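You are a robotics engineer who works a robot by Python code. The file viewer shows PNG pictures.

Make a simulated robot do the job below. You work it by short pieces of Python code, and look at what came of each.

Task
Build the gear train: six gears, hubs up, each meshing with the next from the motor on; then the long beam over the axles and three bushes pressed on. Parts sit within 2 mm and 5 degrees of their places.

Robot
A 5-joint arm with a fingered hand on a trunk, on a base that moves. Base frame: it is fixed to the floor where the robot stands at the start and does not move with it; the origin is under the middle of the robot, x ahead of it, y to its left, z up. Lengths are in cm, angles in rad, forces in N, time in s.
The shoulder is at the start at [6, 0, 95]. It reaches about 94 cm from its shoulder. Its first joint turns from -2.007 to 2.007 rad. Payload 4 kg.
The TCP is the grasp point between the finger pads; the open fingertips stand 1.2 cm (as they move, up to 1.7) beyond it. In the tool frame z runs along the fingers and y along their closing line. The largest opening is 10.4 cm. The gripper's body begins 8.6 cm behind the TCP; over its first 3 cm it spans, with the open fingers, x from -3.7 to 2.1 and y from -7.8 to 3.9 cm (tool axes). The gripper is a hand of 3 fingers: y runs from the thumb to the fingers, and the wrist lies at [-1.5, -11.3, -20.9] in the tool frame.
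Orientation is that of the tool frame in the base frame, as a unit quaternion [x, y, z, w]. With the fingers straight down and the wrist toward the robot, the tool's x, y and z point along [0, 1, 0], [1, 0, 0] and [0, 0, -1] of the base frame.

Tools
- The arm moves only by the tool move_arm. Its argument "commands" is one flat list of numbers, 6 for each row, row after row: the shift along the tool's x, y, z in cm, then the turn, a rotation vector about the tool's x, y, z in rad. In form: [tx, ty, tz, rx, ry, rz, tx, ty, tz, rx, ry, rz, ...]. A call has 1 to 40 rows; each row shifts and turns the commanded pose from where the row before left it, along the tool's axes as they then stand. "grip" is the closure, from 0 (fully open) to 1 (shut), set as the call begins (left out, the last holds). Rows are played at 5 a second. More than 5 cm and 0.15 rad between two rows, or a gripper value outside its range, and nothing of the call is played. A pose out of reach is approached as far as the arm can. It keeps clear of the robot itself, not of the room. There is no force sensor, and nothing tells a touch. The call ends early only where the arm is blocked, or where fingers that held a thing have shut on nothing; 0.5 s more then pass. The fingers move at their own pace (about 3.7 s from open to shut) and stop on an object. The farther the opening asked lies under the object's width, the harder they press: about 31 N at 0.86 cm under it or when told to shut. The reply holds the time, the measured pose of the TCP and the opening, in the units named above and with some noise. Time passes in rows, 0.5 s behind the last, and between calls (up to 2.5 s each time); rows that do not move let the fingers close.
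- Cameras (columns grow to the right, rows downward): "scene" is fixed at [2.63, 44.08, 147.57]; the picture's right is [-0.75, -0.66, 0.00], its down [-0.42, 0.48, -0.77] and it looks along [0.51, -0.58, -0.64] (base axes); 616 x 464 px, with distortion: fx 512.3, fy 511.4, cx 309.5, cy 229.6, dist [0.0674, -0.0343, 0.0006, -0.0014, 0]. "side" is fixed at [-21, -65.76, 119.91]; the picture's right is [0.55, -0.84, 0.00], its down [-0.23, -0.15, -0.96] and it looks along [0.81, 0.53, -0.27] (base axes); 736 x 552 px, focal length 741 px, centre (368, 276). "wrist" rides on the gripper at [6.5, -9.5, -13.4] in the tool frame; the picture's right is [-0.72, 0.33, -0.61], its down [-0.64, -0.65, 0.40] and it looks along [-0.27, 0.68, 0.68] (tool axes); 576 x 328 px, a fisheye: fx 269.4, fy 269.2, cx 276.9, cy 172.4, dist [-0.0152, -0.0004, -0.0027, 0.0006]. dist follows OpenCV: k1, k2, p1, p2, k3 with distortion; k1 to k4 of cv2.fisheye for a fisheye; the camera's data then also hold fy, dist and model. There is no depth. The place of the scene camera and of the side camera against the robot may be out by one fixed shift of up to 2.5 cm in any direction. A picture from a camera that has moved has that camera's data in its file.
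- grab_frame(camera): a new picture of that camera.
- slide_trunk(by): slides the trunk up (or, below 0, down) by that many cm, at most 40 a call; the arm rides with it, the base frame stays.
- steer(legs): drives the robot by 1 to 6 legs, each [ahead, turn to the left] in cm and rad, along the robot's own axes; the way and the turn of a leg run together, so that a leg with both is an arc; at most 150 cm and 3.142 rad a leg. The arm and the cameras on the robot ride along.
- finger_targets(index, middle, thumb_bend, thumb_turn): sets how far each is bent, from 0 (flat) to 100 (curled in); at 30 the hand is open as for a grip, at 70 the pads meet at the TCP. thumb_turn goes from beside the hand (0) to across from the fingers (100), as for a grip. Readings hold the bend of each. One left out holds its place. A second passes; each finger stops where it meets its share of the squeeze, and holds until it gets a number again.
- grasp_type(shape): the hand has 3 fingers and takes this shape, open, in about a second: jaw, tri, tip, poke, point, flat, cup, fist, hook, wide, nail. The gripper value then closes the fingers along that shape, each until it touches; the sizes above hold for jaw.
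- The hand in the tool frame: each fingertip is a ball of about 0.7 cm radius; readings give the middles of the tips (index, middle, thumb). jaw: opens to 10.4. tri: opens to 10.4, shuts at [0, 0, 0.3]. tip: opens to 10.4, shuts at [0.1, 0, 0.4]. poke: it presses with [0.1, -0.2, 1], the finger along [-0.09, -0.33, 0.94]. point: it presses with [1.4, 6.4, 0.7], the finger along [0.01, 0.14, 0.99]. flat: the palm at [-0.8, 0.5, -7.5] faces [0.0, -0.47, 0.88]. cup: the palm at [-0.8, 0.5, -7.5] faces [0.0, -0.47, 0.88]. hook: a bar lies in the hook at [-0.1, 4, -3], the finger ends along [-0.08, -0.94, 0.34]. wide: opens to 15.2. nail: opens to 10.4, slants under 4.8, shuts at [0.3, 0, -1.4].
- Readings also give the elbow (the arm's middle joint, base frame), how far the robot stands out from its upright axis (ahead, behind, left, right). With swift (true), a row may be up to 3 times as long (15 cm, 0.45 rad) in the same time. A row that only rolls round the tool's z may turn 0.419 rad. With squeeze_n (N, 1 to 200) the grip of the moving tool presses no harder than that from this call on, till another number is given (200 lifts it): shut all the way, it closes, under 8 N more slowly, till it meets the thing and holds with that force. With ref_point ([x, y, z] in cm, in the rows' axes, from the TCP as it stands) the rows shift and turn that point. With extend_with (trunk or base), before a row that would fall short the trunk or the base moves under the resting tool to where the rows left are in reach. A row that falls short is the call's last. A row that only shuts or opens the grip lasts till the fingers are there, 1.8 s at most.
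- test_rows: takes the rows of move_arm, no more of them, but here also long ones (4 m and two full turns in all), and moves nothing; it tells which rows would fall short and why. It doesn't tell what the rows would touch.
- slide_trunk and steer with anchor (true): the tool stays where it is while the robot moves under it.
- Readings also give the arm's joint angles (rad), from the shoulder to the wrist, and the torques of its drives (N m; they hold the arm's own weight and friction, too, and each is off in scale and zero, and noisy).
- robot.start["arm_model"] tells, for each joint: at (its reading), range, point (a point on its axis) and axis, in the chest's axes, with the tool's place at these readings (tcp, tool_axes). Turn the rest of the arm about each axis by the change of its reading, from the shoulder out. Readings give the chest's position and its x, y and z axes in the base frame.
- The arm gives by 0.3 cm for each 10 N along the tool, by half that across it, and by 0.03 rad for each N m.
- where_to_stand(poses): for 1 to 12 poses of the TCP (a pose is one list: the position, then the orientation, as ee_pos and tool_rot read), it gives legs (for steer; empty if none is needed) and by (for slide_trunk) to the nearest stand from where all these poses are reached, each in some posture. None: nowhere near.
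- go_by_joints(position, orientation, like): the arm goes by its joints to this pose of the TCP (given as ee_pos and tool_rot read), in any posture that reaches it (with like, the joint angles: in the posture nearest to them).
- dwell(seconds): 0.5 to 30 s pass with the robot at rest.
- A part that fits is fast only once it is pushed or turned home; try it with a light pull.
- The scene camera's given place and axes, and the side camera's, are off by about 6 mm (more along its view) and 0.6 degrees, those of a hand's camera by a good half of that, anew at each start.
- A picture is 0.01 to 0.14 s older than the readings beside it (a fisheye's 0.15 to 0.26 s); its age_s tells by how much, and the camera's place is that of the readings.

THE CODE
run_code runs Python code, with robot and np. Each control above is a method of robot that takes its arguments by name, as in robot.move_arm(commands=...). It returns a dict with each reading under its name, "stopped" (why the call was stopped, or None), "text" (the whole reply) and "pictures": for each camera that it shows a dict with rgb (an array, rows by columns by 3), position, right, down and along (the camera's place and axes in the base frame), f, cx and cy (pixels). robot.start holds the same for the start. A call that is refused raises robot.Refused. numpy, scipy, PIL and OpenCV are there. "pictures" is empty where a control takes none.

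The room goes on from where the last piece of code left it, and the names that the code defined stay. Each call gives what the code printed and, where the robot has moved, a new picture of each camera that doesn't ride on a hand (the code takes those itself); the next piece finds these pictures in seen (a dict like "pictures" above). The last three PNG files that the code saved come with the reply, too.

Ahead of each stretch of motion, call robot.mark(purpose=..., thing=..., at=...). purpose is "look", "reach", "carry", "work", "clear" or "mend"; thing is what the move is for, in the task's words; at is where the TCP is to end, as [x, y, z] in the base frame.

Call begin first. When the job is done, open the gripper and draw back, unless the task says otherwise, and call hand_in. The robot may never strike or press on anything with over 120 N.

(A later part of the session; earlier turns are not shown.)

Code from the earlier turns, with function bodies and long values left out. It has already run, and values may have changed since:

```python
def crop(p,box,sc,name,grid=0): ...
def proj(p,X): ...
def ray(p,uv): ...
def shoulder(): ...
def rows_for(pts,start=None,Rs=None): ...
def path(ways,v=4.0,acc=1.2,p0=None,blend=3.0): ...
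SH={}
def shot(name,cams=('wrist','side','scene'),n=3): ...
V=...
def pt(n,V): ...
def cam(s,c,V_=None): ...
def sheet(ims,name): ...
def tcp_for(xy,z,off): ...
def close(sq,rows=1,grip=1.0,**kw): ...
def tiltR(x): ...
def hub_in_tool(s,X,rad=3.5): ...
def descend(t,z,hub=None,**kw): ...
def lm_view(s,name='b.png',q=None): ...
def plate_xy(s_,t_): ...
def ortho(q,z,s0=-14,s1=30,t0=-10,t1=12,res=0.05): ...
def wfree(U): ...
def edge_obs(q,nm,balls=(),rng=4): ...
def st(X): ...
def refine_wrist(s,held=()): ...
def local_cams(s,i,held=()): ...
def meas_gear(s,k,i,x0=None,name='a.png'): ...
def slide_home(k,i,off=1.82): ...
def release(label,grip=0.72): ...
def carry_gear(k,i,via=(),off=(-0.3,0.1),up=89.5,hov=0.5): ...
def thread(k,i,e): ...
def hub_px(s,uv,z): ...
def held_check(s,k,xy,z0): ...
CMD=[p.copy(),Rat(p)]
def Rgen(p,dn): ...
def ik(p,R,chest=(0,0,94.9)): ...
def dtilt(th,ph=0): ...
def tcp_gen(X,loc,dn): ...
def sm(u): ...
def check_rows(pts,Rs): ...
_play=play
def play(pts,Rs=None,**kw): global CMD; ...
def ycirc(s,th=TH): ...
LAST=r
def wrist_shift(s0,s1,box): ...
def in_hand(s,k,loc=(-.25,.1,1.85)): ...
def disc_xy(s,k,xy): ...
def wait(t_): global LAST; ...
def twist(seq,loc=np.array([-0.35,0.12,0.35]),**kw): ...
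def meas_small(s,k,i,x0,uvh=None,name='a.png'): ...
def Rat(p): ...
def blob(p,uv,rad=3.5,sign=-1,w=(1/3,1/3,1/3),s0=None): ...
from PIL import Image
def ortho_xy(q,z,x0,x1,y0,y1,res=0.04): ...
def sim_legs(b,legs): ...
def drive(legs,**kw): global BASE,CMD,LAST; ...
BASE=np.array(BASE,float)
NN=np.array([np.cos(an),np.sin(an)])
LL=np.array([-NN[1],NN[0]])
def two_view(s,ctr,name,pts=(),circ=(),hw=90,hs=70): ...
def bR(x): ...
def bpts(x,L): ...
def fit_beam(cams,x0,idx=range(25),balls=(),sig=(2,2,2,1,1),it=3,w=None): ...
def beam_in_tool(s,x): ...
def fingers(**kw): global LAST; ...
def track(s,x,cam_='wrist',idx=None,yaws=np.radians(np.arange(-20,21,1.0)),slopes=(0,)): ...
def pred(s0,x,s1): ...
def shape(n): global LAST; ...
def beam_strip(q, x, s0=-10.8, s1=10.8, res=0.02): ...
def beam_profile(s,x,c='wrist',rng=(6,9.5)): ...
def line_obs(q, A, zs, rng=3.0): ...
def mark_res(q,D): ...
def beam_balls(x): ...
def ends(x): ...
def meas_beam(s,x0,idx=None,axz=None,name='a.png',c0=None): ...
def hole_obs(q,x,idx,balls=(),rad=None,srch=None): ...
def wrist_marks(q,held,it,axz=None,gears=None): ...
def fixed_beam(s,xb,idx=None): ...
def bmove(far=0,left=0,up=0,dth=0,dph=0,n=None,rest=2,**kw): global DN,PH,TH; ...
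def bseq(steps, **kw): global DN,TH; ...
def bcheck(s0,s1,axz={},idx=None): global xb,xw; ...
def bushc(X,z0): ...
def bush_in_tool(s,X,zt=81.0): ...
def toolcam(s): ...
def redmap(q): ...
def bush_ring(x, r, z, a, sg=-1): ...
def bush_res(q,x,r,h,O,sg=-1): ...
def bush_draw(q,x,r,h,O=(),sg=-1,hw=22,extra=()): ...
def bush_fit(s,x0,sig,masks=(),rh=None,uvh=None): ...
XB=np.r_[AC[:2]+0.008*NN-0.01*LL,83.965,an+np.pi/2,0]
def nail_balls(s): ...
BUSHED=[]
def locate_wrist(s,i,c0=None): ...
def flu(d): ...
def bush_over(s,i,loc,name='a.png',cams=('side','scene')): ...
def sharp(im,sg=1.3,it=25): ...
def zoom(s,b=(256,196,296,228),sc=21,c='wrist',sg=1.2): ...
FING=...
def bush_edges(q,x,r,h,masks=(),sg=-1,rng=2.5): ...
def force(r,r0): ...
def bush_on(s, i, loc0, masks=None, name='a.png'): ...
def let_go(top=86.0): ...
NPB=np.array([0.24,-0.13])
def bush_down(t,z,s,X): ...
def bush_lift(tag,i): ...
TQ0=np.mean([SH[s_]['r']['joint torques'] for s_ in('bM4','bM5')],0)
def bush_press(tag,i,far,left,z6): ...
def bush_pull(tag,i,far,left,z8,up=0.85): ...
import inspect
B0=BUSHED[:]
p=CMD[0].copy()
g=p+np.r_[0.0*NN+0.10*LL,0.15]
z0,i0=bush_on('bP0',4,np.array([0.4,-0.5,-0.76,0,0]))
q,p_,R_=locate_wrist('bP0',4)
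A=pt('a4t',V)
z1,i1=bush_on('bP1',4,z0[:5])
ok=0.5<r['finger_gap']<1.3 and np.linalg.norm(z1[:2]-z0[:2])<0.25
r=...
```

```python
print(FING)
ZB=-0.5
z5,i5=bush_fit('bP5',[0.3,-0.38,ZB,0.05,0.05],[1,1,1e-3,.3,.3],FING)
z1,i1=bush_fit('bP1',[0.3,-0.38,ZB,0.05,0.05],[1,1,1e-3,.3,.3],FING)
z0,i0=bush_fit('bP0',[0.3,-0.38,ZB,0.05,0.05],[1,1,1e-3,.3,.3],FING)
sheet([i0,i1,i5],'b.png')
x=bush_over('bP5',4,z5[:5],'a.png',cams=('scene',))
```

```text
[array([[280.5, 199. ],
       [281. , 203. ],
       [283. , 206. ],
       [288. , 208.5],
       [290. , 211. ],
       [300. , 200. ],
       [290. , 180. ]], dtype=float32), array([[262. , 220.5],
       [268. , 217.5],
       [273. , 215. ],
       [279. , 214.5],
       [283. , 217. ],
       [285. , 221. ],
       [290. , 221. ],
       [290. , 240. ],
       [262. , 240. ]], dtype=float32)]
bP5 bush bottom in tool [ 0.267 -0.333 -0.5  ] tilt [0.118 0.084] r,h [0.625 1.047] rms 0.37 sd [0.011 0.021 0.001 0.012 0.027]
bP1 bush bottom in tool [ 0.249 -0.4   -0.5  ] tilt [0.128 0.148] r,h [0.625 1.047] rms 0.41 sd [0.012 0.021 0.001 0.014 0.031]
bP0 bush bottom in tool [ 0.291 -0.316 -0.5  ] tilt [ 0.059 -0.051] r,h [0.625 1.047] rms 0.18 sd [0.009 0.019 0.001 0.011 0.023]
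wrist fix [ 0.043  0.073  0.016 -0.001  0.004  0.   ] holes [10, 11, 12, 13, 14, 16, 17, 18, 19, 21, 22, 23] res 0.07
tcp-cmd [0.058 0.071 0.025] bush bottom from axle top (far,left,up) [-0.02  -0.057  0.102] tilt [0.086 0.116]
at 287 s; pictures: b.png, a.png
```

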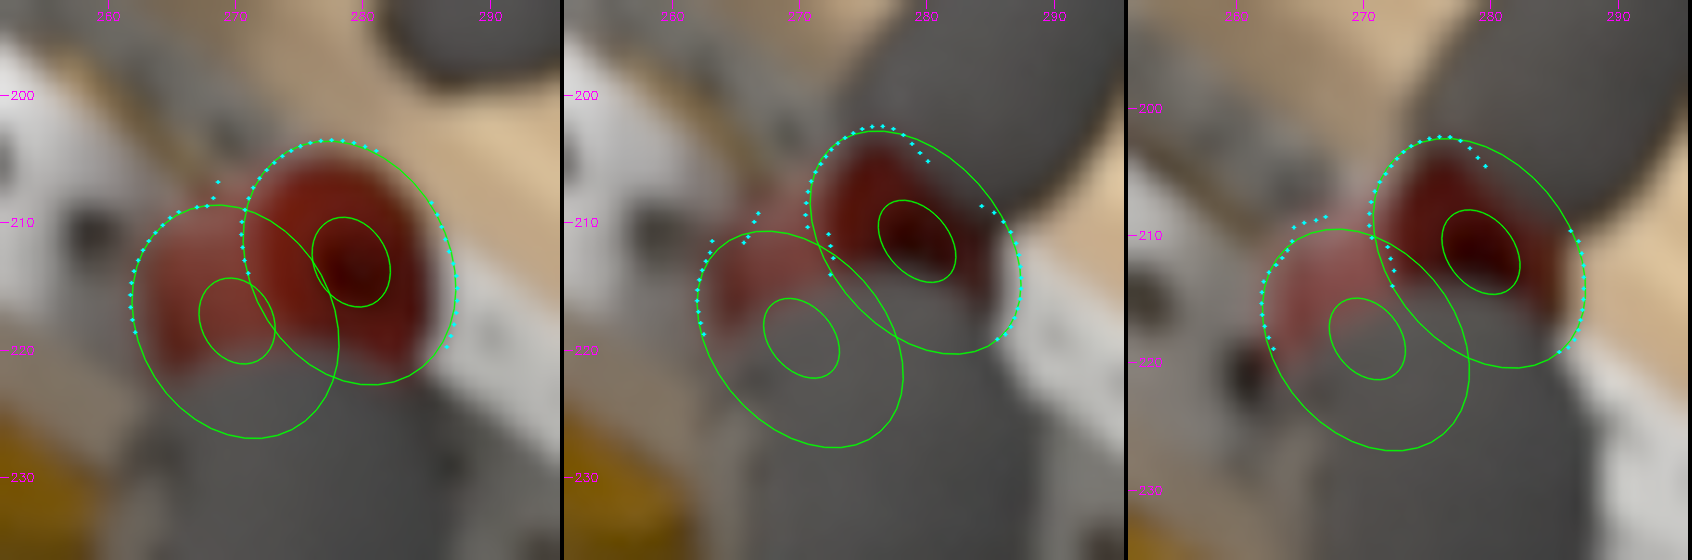

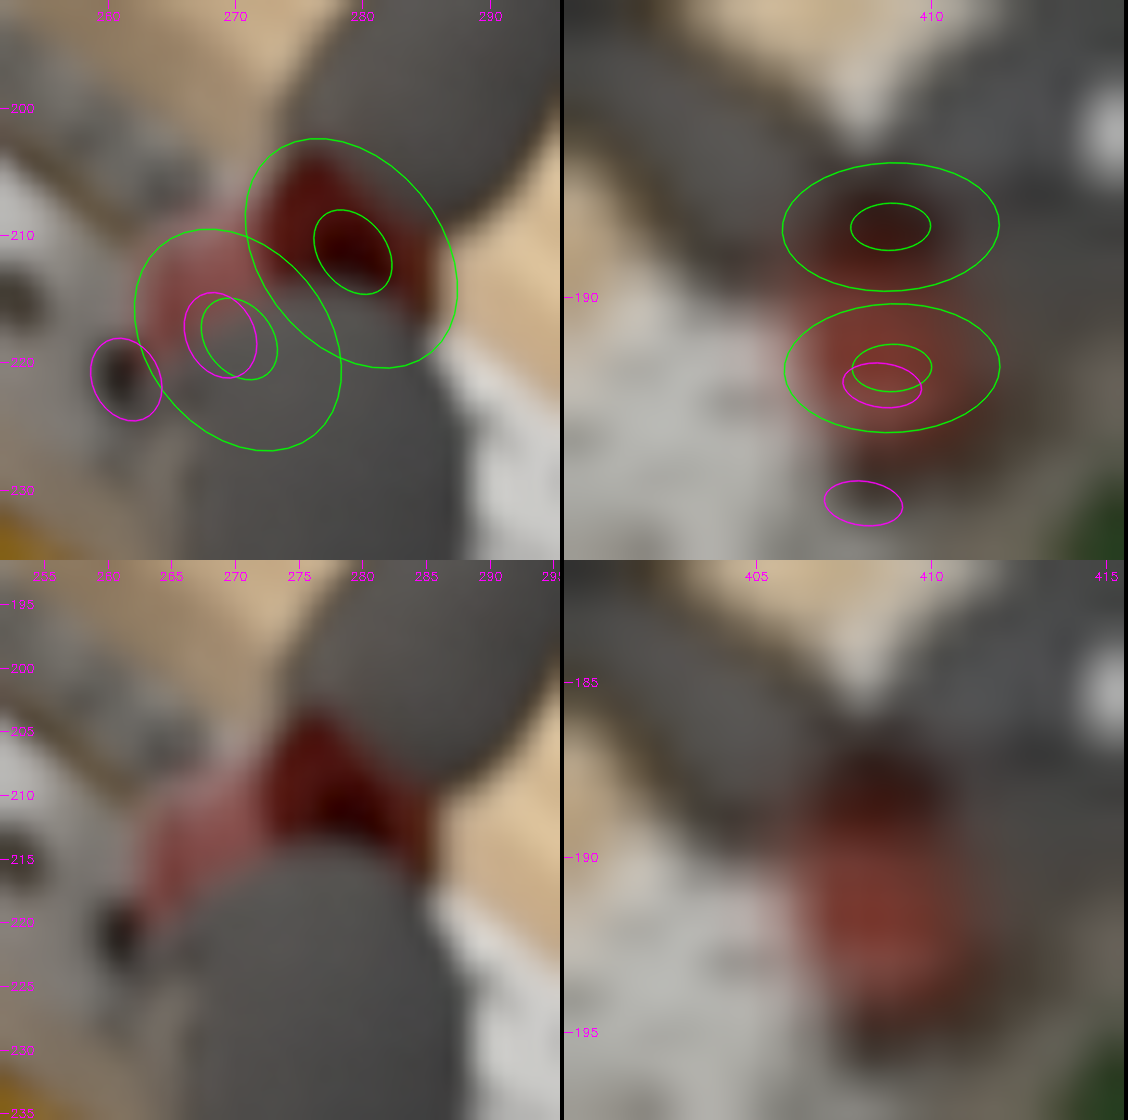

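```python
FING0=[m.copy() for m in FING]
FING=[np.array([[279,199],[279,203],[282,207],[286,210],[290,211],[300,200],[290,180]],np.float32),np.array([[262,220.5],[267,216.5],[272,213.8],[279,213.3],[283,216],[285,221],[290,221],[290,240],[262,240]],np.float32)]
z5,i5=bush_fit('bP5',[0.3,-0.33,ZB,0.05,0.0],[1,1,1e-3,.3,.3],FING)
BLOC=z5[:3].copy(); TQ0=np.mean([SH[s]['r']['joint torques'] for s in('bP0','bP5','bN5')],0)
robot.mark(purpose='work',thing='bush',at=[CMD[0][0],CMD[0][1],83.1])
r=bseq([(0.0,0.03,z) for z in(-0.05,-0.2,-0.35,-0.48,-0.48,-0.48)]); force(r,TQ0)
shot('bP6',n=5); z6,i6=bush_on('bP6',4,z5[:5]); sheet([zoom('bP5'),zoom('bP6')],'b.png'); sheet([i5,i6],'a.png')
```

```text
bP5 bush bottom in tool [ 0.268 -0.335 -0.5  ] tilt [0.116 0.091] r,h [0.625 1.047] rms 0.29 sd [0.011 0.026 0.001 0.013 0.035]
t 288.6 cmd [ 44.55  -34.655  83.92 ] meas-cmd [0.11  0.075 0.   ] rot [ 0.003  0.006 -0.004] gap 0.67 stop None
   tips [[0.39, 0.75, -1.35], [-0.85, -0.35, -5.55], [0.33, -1.54, -1.53]] bend [75.0, 99.0, 50.0, 100.0] tq [-1.06, -9.85, -0.48, -6.72, 0.19, -0.59, 0.03] chest [-5.27, -41.8, 95.03]
   force on hand out, up [-0. -0.] left -0.1
bP6 bush bottom in tool [ 0.303 -0.376 -0.5  ] tilt [0.07  0.147] r,h [0.625 1.047] rms 0.27 sd [0.01  0.021 0.001 0.012 0.026]
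wrist fix [-0.018 -0.007 -0.09  -0.001  0.004  0.   ] holes [10, 11, 12, 13, 14, 16, 17, 18, 19, 21, 22, 23] res 0.06
bush on a4: middle 1.067 over the beam, off line [0.013 0.022], tilt [0.147 0.07 ]; tcp-cmd [0.08  0.033 0.056]
at 289 s; pictures: scene, side, b.png, a.png
```

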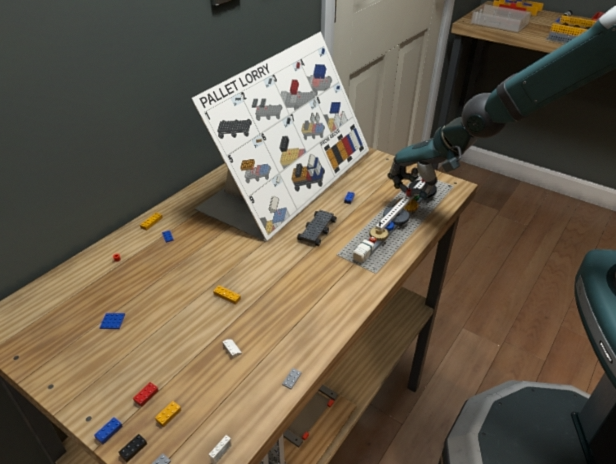

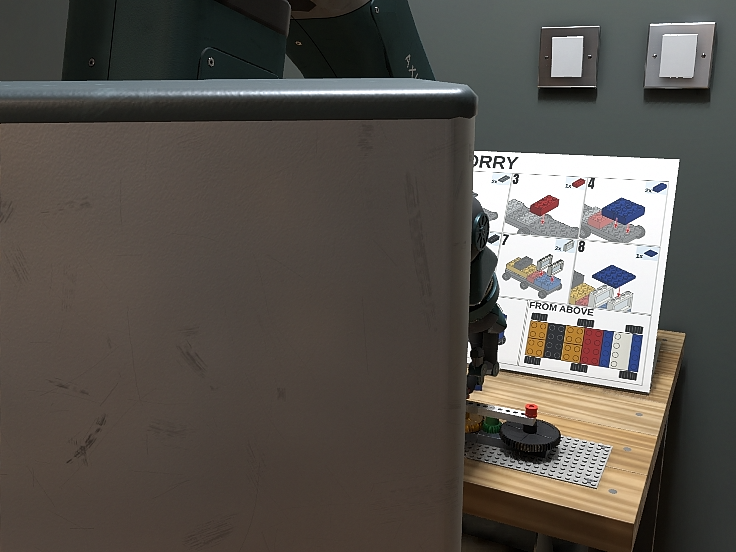

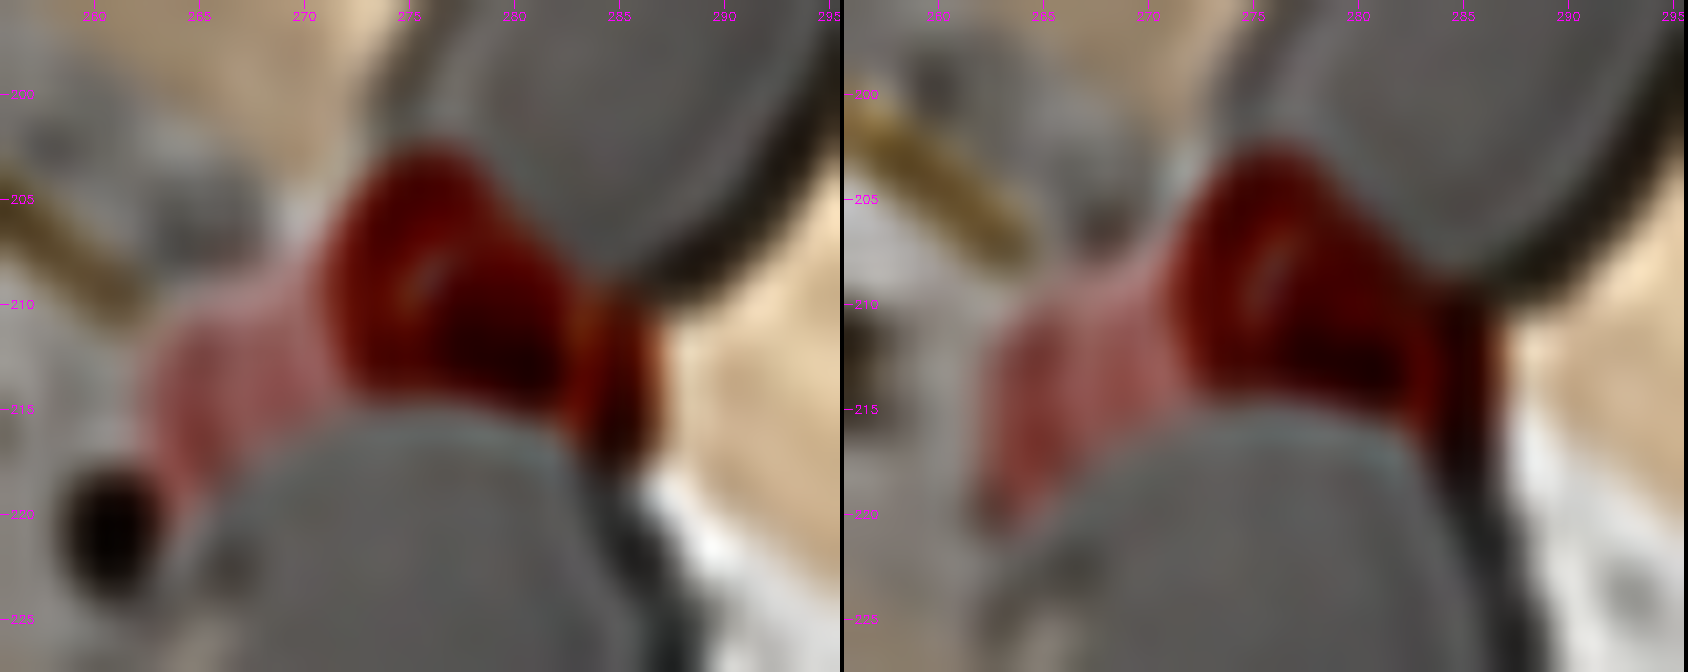

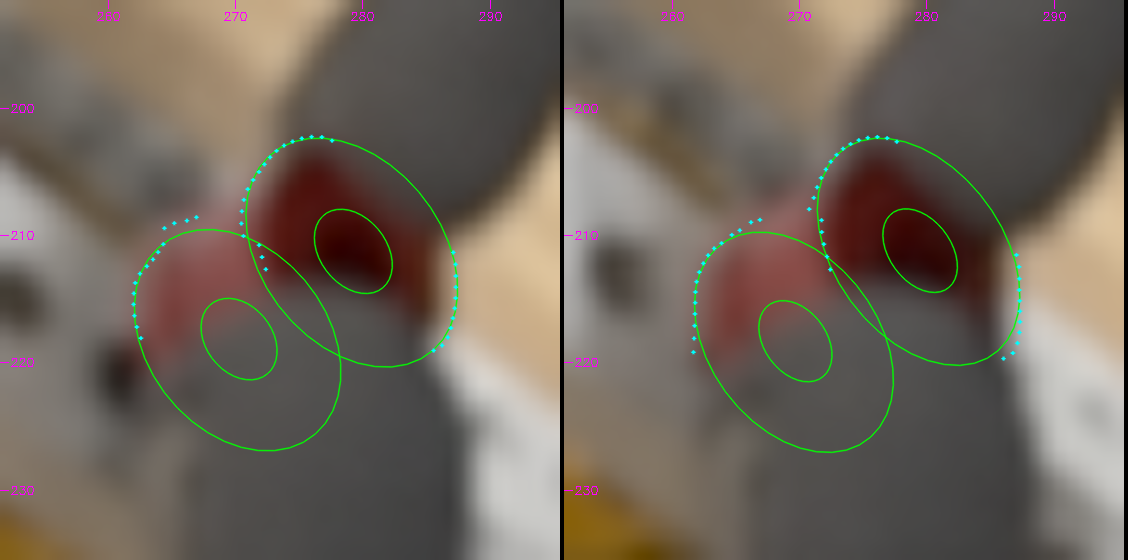

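```python
r=bseq([(-0.04,0,-0.12),(-0.06,0,-0.3),(-0.06,0,-0.48),(-0.06,0,-0.65),(-0.06,0,-0.8),(-0.06,0,-0.93),(-0.06,0,-0.93),(-0.06,0,-0.93)],squeeze_n=6); force(r,TQ0)
shot('bP8',n=5); z8,i8=bush_on('bP8',4,z6[:5]); sheet([zoom('bP6'),zoom('bP8')],'b.png'); sheet([i6,i8],'a.png')
```

```text
t 290.3 cmd [ 44.49  -34.661  82.99 ] meas-cmd [0.28  0.171 0.37 ] rot [ 0.004  0.002 -0.004] gap 0.67 stop None
   tips [[0.38, 0.81, -1.41], [-0.77, -0.22, -5.8], [0.31, -1.37, -1.44]] bend [75.0, 100.0, 50.0, 100.0] tq [-3.04, -7.33, -0.66, -4.27, 0.2, 0.15, 0.12] chest [-5.3, -41.84, 95.03]
   force on hand out, up [0.7 5.5] left -4.5
bP8 bush bottom in tool [ 0.247 -0.216 -0.5  ] tilt [0.036 0.12 ] r,h [0.625 1.047] rms 0.26 sd [0.011 0.023 0.001 0.012 0.025]
wrist fix [-0.014  0.003  0.065 -0.001  0.003  0.001] holes [11, 12, 13, 14, 16, 17, 18, 19, 21, 22, 23] res 0.06
bush on a4: middle 0.560 over the beam, off line [0.007 0.012], tilt [0.122 0.033]; tcp-cmd [0.096 0.033 0.338]
at 290 s; pictures: scene, side, b.png, a.png
```

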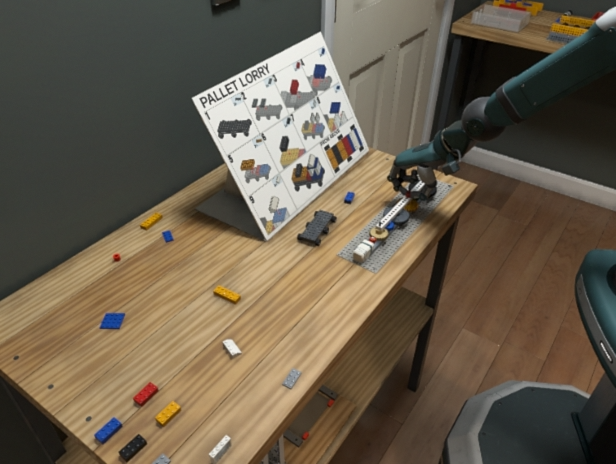

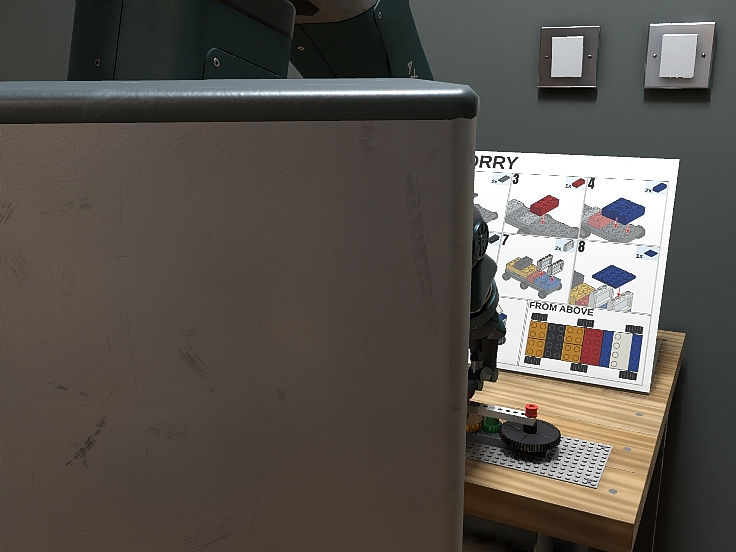

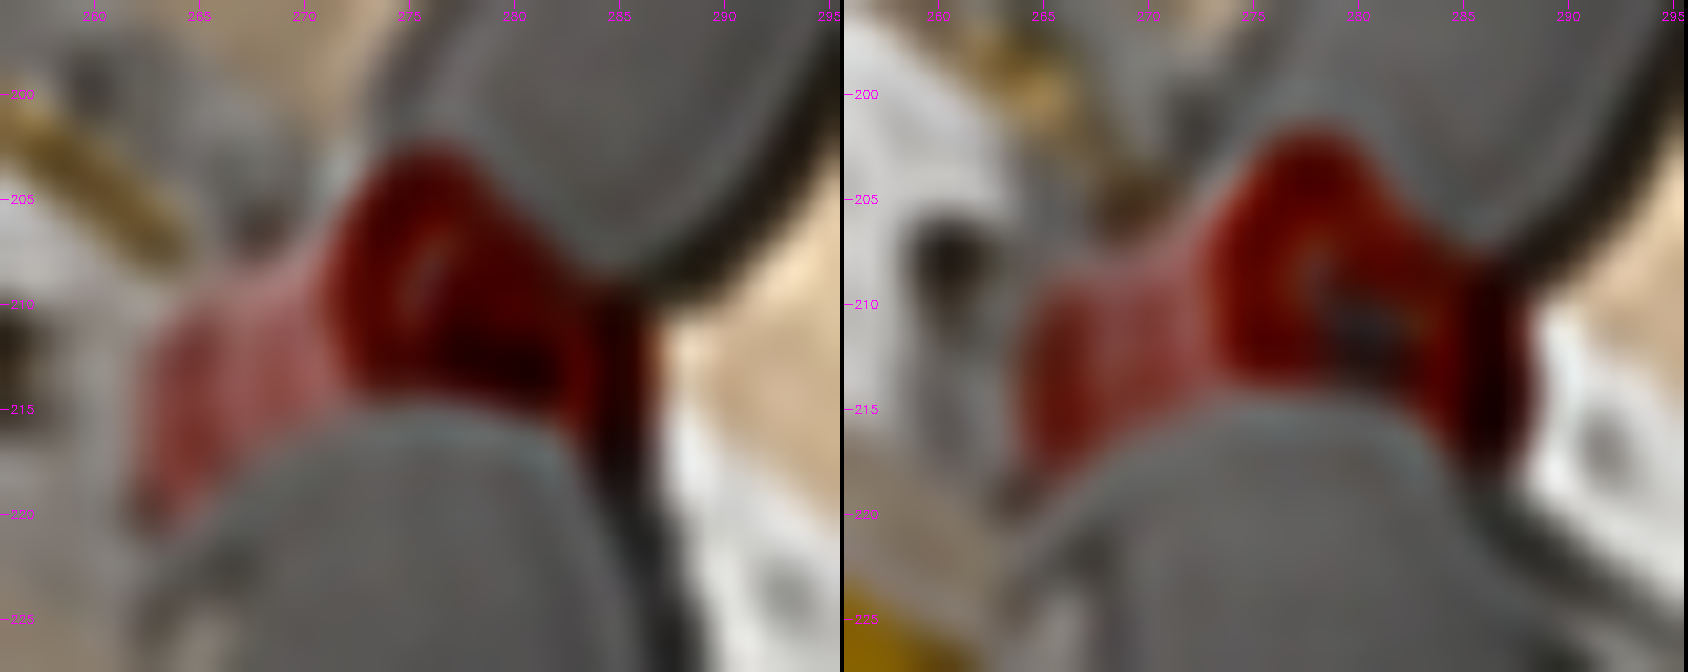

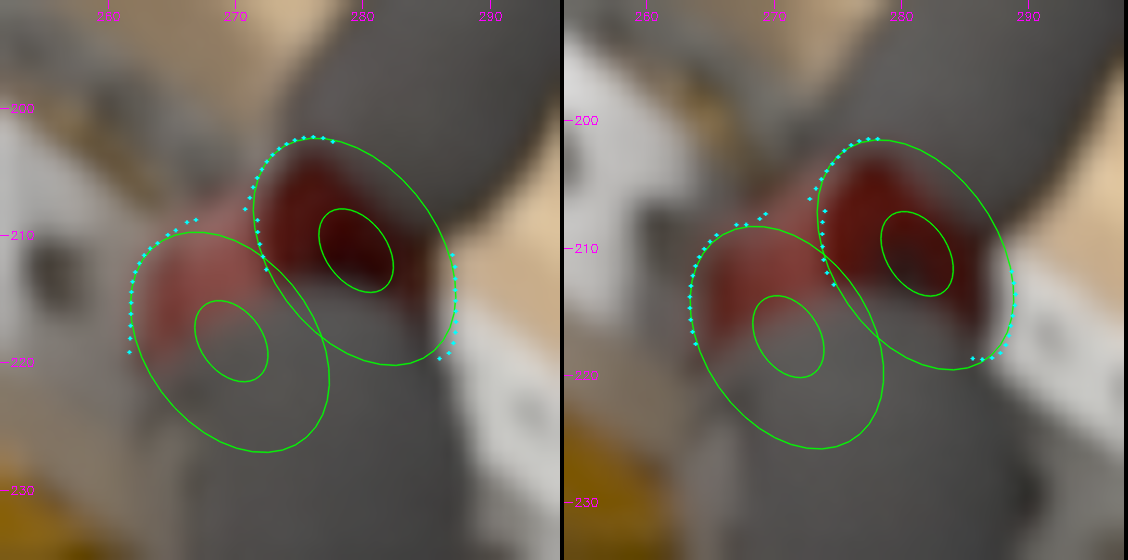

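```python
r=bseq([(-0.04,0.03,-0.08),(-0.07,0.05,-0.16),(-0.07,0.05,-0.16),(-0.07,0.05,-0.16)],squeeze_n=7.5); force(r,TQ0)
shot('bP8b',n=5); z8b,i8b=bush_on('bP8b',4,z8[:5]); sheet([zoom('bP8'),zoom('bP8b')],'b.png'); sheet([i8,i8b],'a.png')
```

```text
t 291.2 cmd [ 44.415 -34.619  82.83 ] meas-cmd [0.335 0.169 0.5  ] rot [ 0.004  0.002 -0.005] gap 0.67 stop None
   tips [[0.38, 0.81, -1.41], [-0.77, -0.22, -5.8], [0.21, -1.44, -1.5]] bend [75.0, 100.0, 50.0, 100.0] tq [-1.57, -6.29, -0.41, -3.02, 0.2, 0.56, -0.05] chest [-5.32, -41.82, 95.04]
   force on hand out, up [1.6 7.7] left -1.2
bP8b bush bottom in tool [ 0.171 -0.135 -0.5  ] tilt [0.045 0.023] r,h [0.625 1.047] rms 0.28 sd [0.011 0.025 0.001 0.012 0.029]
wrist fix [-0.021  0.002  0.05  -0.001  0.003  0.001] holes [11, 12, 13, 14, 16, 17, 18, 19, 21, 22, 23] res 0.05
bush on a4: middle 0.548 over the beam, off line [-0.004 -0.007], tilt [0.024 0.04 ]; tcp-cmd [0.13  0.034 0.481]
at 291 s; pictures: scene, side, b.png, a.png
```

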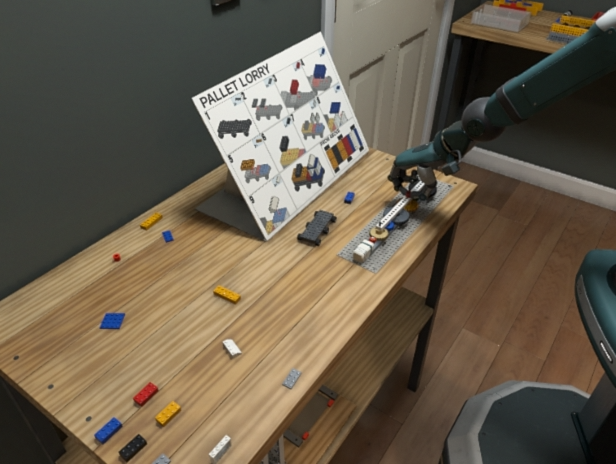

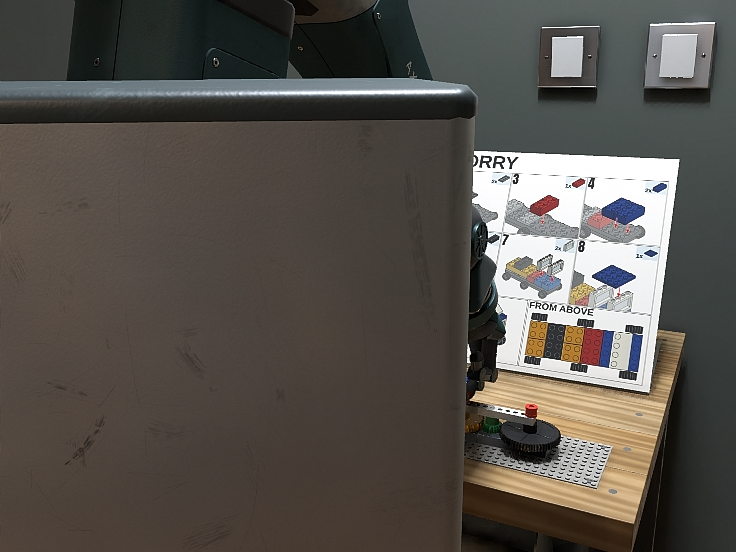

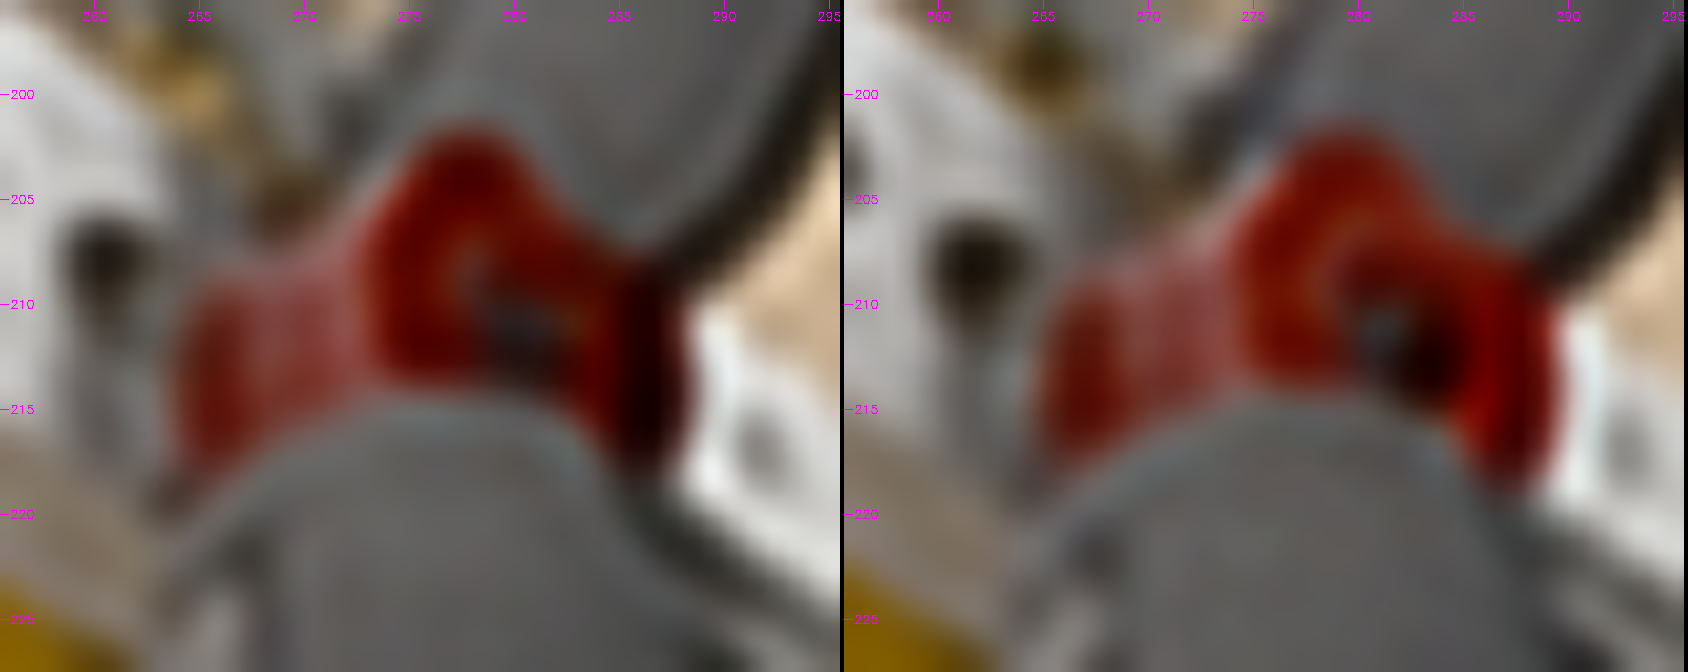

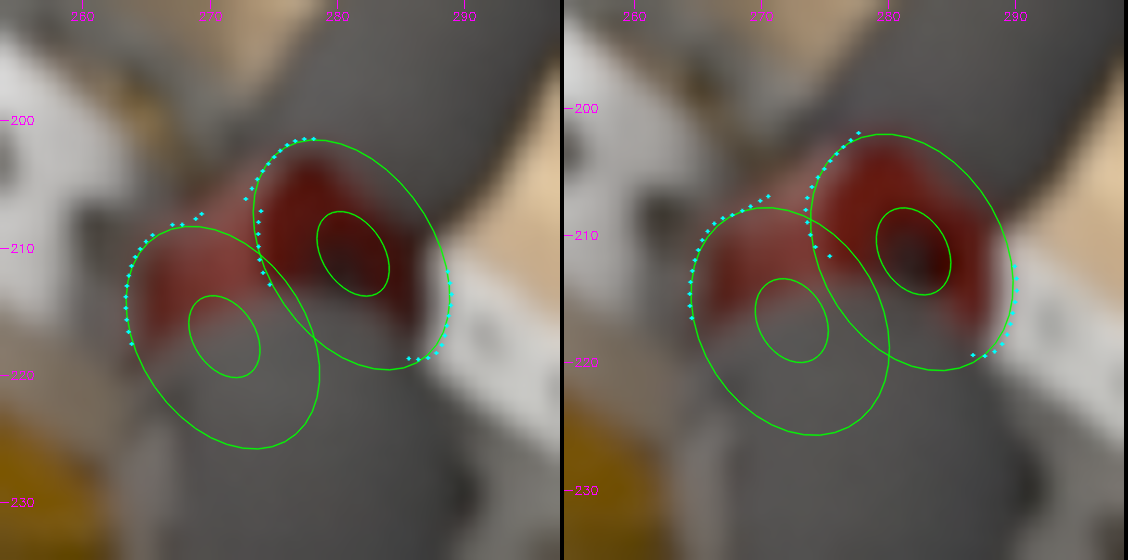

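```python
robot.mark(purpose='work',thing='bush',at=[CMD[0][0],CMD[0][1],CMD[0][2]+0.76])
SH['bP8a']=SH['bP8']; SH['bP8']=SH['bP8b']
z9=bush_pull('bP',4,0.06,0.0,z8b,up=0.76)
```

```text
t 292.7 cmd [ 44.475 -34.612  83.59 ] meas-cmd [0.175 0.072 0.01 ] rot [ 0.001  0.004 -0.008] gap 0.46 stop None
   tips [[0.4, 0.78, -1.27], [-0.77, -0.22, -5.8], [0.27, -1.37, -1.52]] bend [75.0, 100.0, 50.0, 100.0] tq [-1.33, -11.25, -0.65, -7.71, 0.19, -1.12, 0.09] chest [-5.28, -41.81, 95.03]
   force on hand out, up [-1.2 -2.2] left -0.7
bP9 bush bottom in tool [ 0.329 -0.355 -0.5  ] tilt [ 0.061 -0.012] r,h [0.625 1.047] rms 0.23 sd [0.01  0.022 0.001 0.012 0.027]
wrist fix [-0.079 -0.073  0.035 -0.001  0.004 -0.001] holes [11, 12, 13, 14, 16, 17, 18, 19, 21, 22, 23] res 0.06
bush on a4: middle 0.548 over the beam, off line [-0.006 -0.01 ], tilt [-0.007  0.054]; tcp-cmd [ 0.089 -0.001 -0.004]
at 293 s; pictures: scene, side, b.png
```

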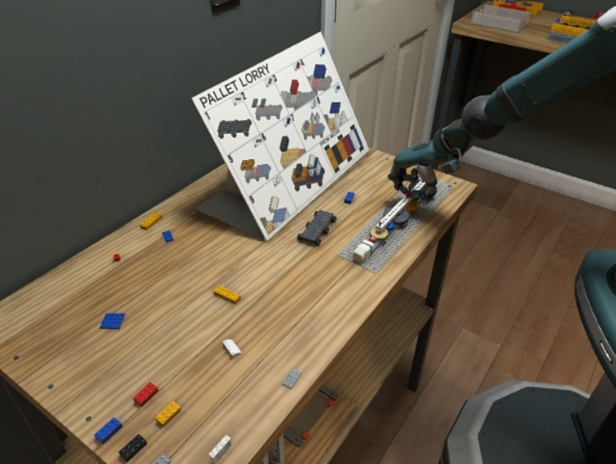

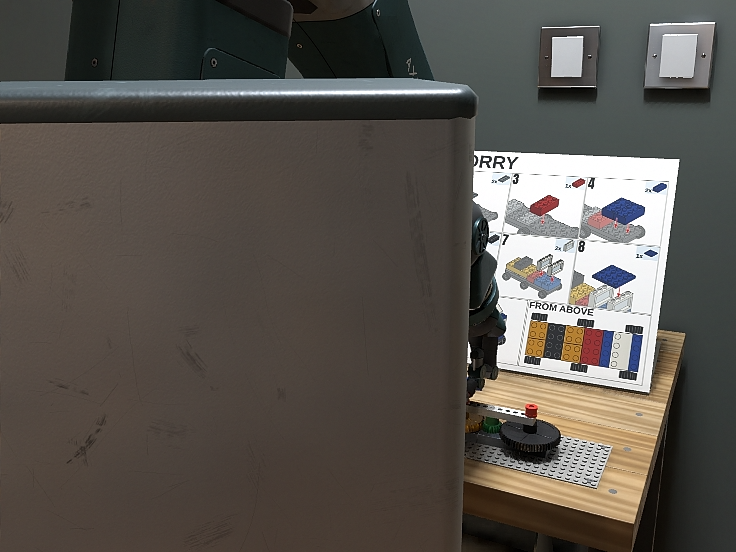

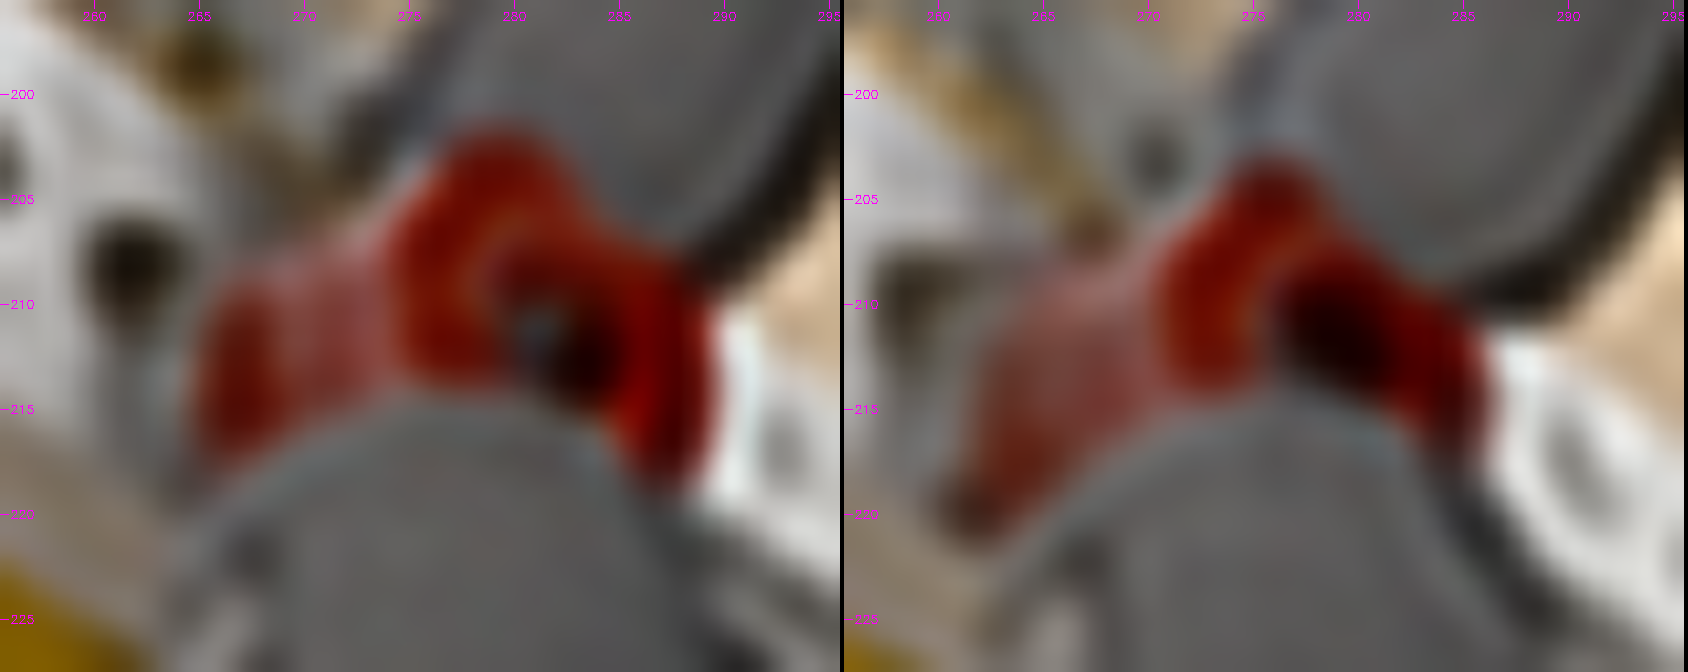

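```python
p=CMD[0].copy(); robot.mark(purpose='clear',thing='bush',at=[p[0],p[1],89.0])
r=play([p+[0,0,z] for z in(-0.12,-0.12,-0.1,0.1,0.6,1.4,2.6,4.0)]+[np.r_[p[:2],89.0]],grip=0.75,squeeze_n=5)
BUSHED.append(4); shot('bP10',n=5)
q=cam('bP10','scene')
for uv in [(0,299),(100,238),(200,179),(222,165)]:
    o,d=ray(q,np.array(uv,float)); print(uv,o+d*(80.03-o[2])/d[2])
print(LAST['stands out'],LAST['robot x, y, heading'],BASE)
Image.fromarray(np.clip(SH['bP10']['wrist']['rgb'],0,255).astype(np.uint8)).resize((1728,984),Image.BICUBIC).save('a.png')
```

```text
t 294.9 cmd [ 44.475 -34.612  89.   ] meas-cmd [ 0.155 -0.048  0.16 ] rot [ 0.001  0.004 -0.008] gap 2.71 stop None
   tips [[0.22, 1.99, -1.43], [-0.95, -0.41, -4.68], [0.12, -2.16, -1.49]] bend [71.0, 93.0, 50.0, 100.0] tq [-1.3, -8.26, -0.54, -7.41, 0.19, -0.53, 0.05] chest [-5.28, -41.8, 95.03]
(0, 299) [82.139 33.62  80.03 ]
(100, 238) [84.22  13.788 80.03 ]
(200, 179) [ 86.266 -12.652  80.03 ]
(222, 165) [ 87.129 -20.007  80.03 ]
[50.0, 28.6, 32.6, 32.6] [-5.31, -41.48, 0.635] [ -5.46  -41.82    0.635]
at 295 s; pictures: scene, side, a.png
```

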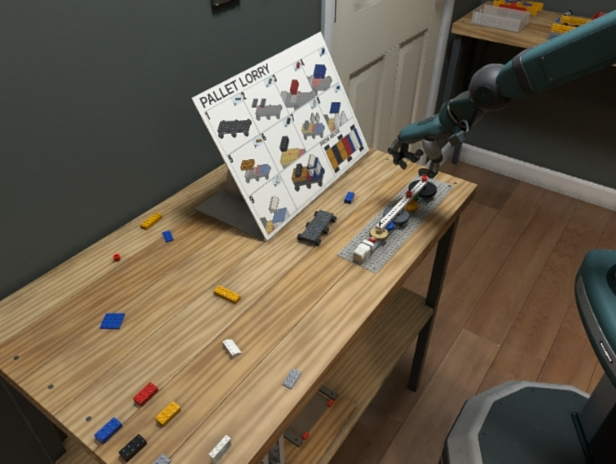

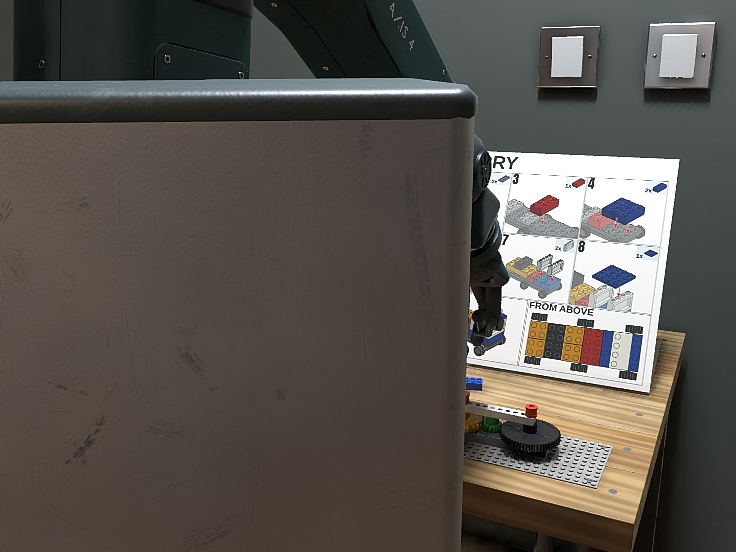

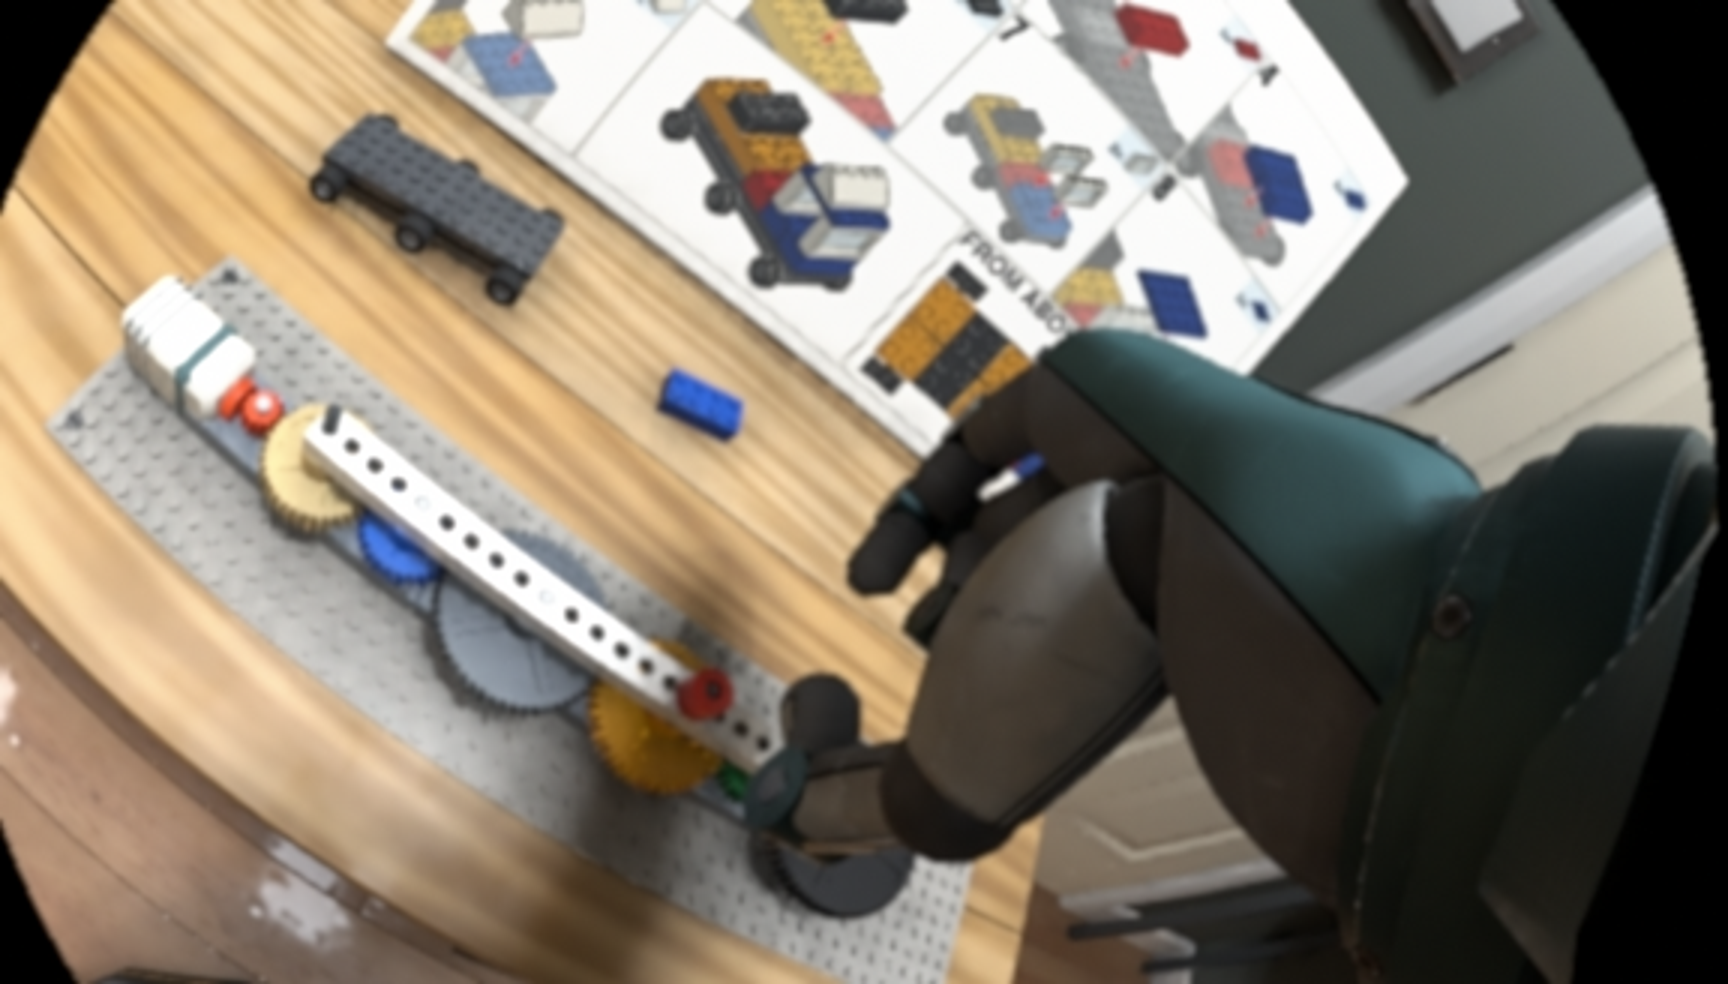

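```python
BASE[:2]=LAST['chest position'][:2]
legs=[[5,0.95],[24.5,-0.33]]; print(sim_legs(BASE,legs))
X=np.array([76.31,15.02,81.0])
robot.mark(purpose='reach',thing='bush',at=[76.3,15.0,79.3])
r=drive(legs); print(shoulder(),np.linalg.norm(X[:2]-shoulder()),np.linalg.norm(pt('a1t',V)[:2]-shoulder()))
shot('bL_',n=4)
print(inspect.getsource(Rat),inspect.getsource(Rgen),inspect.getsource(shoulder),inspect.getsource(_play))
```

```text
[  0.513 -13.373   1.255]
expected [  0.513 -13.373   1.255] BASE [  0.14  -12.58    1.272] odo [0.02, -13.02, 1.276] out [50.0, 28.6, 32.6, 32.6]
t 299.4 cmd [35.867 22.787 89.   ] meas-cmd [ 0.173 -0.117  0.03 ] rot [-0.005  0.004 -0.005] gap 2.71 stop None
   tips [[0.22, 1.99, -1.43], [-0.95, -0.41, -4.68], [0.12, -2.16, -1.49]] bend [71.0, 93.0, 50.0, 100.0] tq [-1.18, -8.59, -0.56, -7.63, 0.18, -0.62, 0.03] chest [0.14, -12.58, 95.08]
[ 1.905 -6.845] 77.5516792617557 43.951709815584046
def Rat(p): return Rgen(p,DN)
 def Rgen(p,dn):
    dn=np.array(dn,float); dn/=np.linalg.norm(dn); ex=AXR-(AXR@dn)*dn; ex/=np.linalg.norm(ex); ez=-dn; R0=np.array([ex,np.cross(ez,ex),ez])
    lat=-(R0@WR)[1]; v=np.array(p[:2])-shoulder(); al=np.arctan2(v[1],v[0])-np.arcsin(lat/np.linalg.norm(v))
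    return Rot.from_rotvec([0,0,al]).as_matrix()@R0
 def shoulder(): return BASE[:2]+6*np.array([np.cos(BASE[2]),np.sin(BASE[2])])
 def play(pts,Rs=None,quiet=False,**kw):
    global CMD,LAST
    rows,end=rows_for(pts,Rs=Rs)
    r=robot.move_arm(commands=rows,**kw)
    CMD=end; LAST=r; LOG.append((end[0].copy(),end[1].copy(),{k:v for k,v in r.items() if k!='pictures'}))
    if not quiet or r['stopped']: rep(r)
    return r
at 299 s; pictures: scene, side
```

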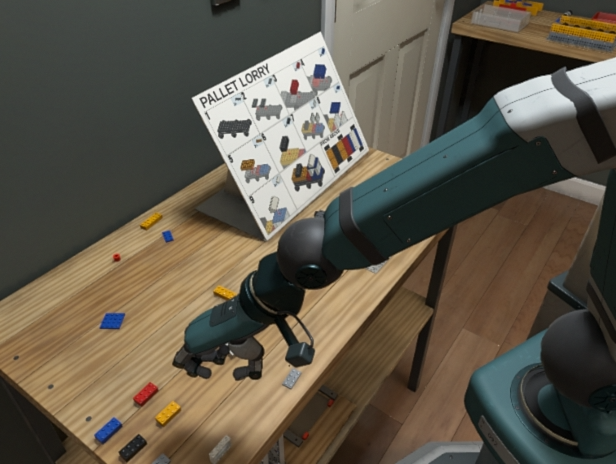

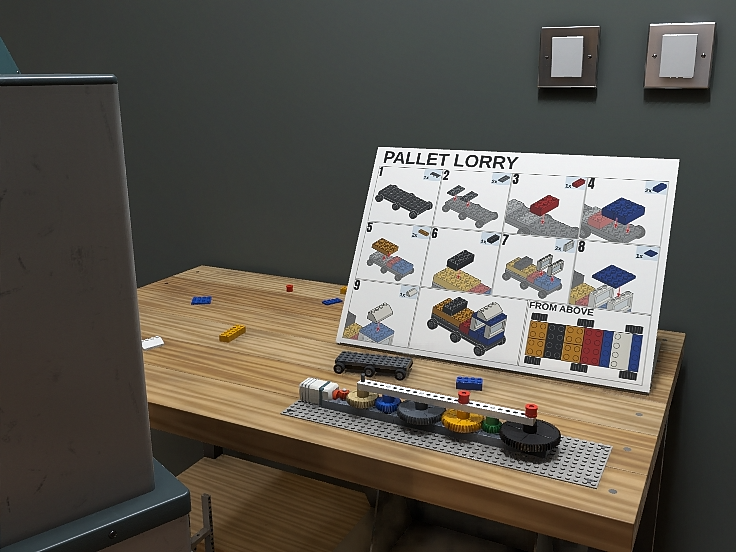

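```python
shot('bL_',n=8)
qs=cam('bL_','side'); qc=cam('bL_','scene')
print(proj(qs,X),proj(qc,X))
Image.fromarray(np.asarray(crop(255*(qs['rgb']/255)**0.7,(290,365,570,465),6.5,None,10)).astype(np.uint8)).save('a.png')
g=tcp_for(X,81.3,np.array(NPB)+[-0.03,0.05]); pts=path([g+[-6,1,4.5],g+[0,0,2],g],4.0,1.2,blend=3); pts+= [pts[-1]]*2
rows,_=rows_for(pts); check_rows(pts,None); print(robot.test_rows(commands=rows)['text'][:600])
```

```text
[[289.02  285.226]] [[115.869 255.518]]
17 rows, max 3.67 0.051
every row is in reach
fingertips at the last pose, as now bent (base frame): [[78.5, 15.2, 82.7], [76.4, 13.5, 86.0], [74.5, 14.1, 82.8]]
at 299 s; pictures: scene, side, a.png
```

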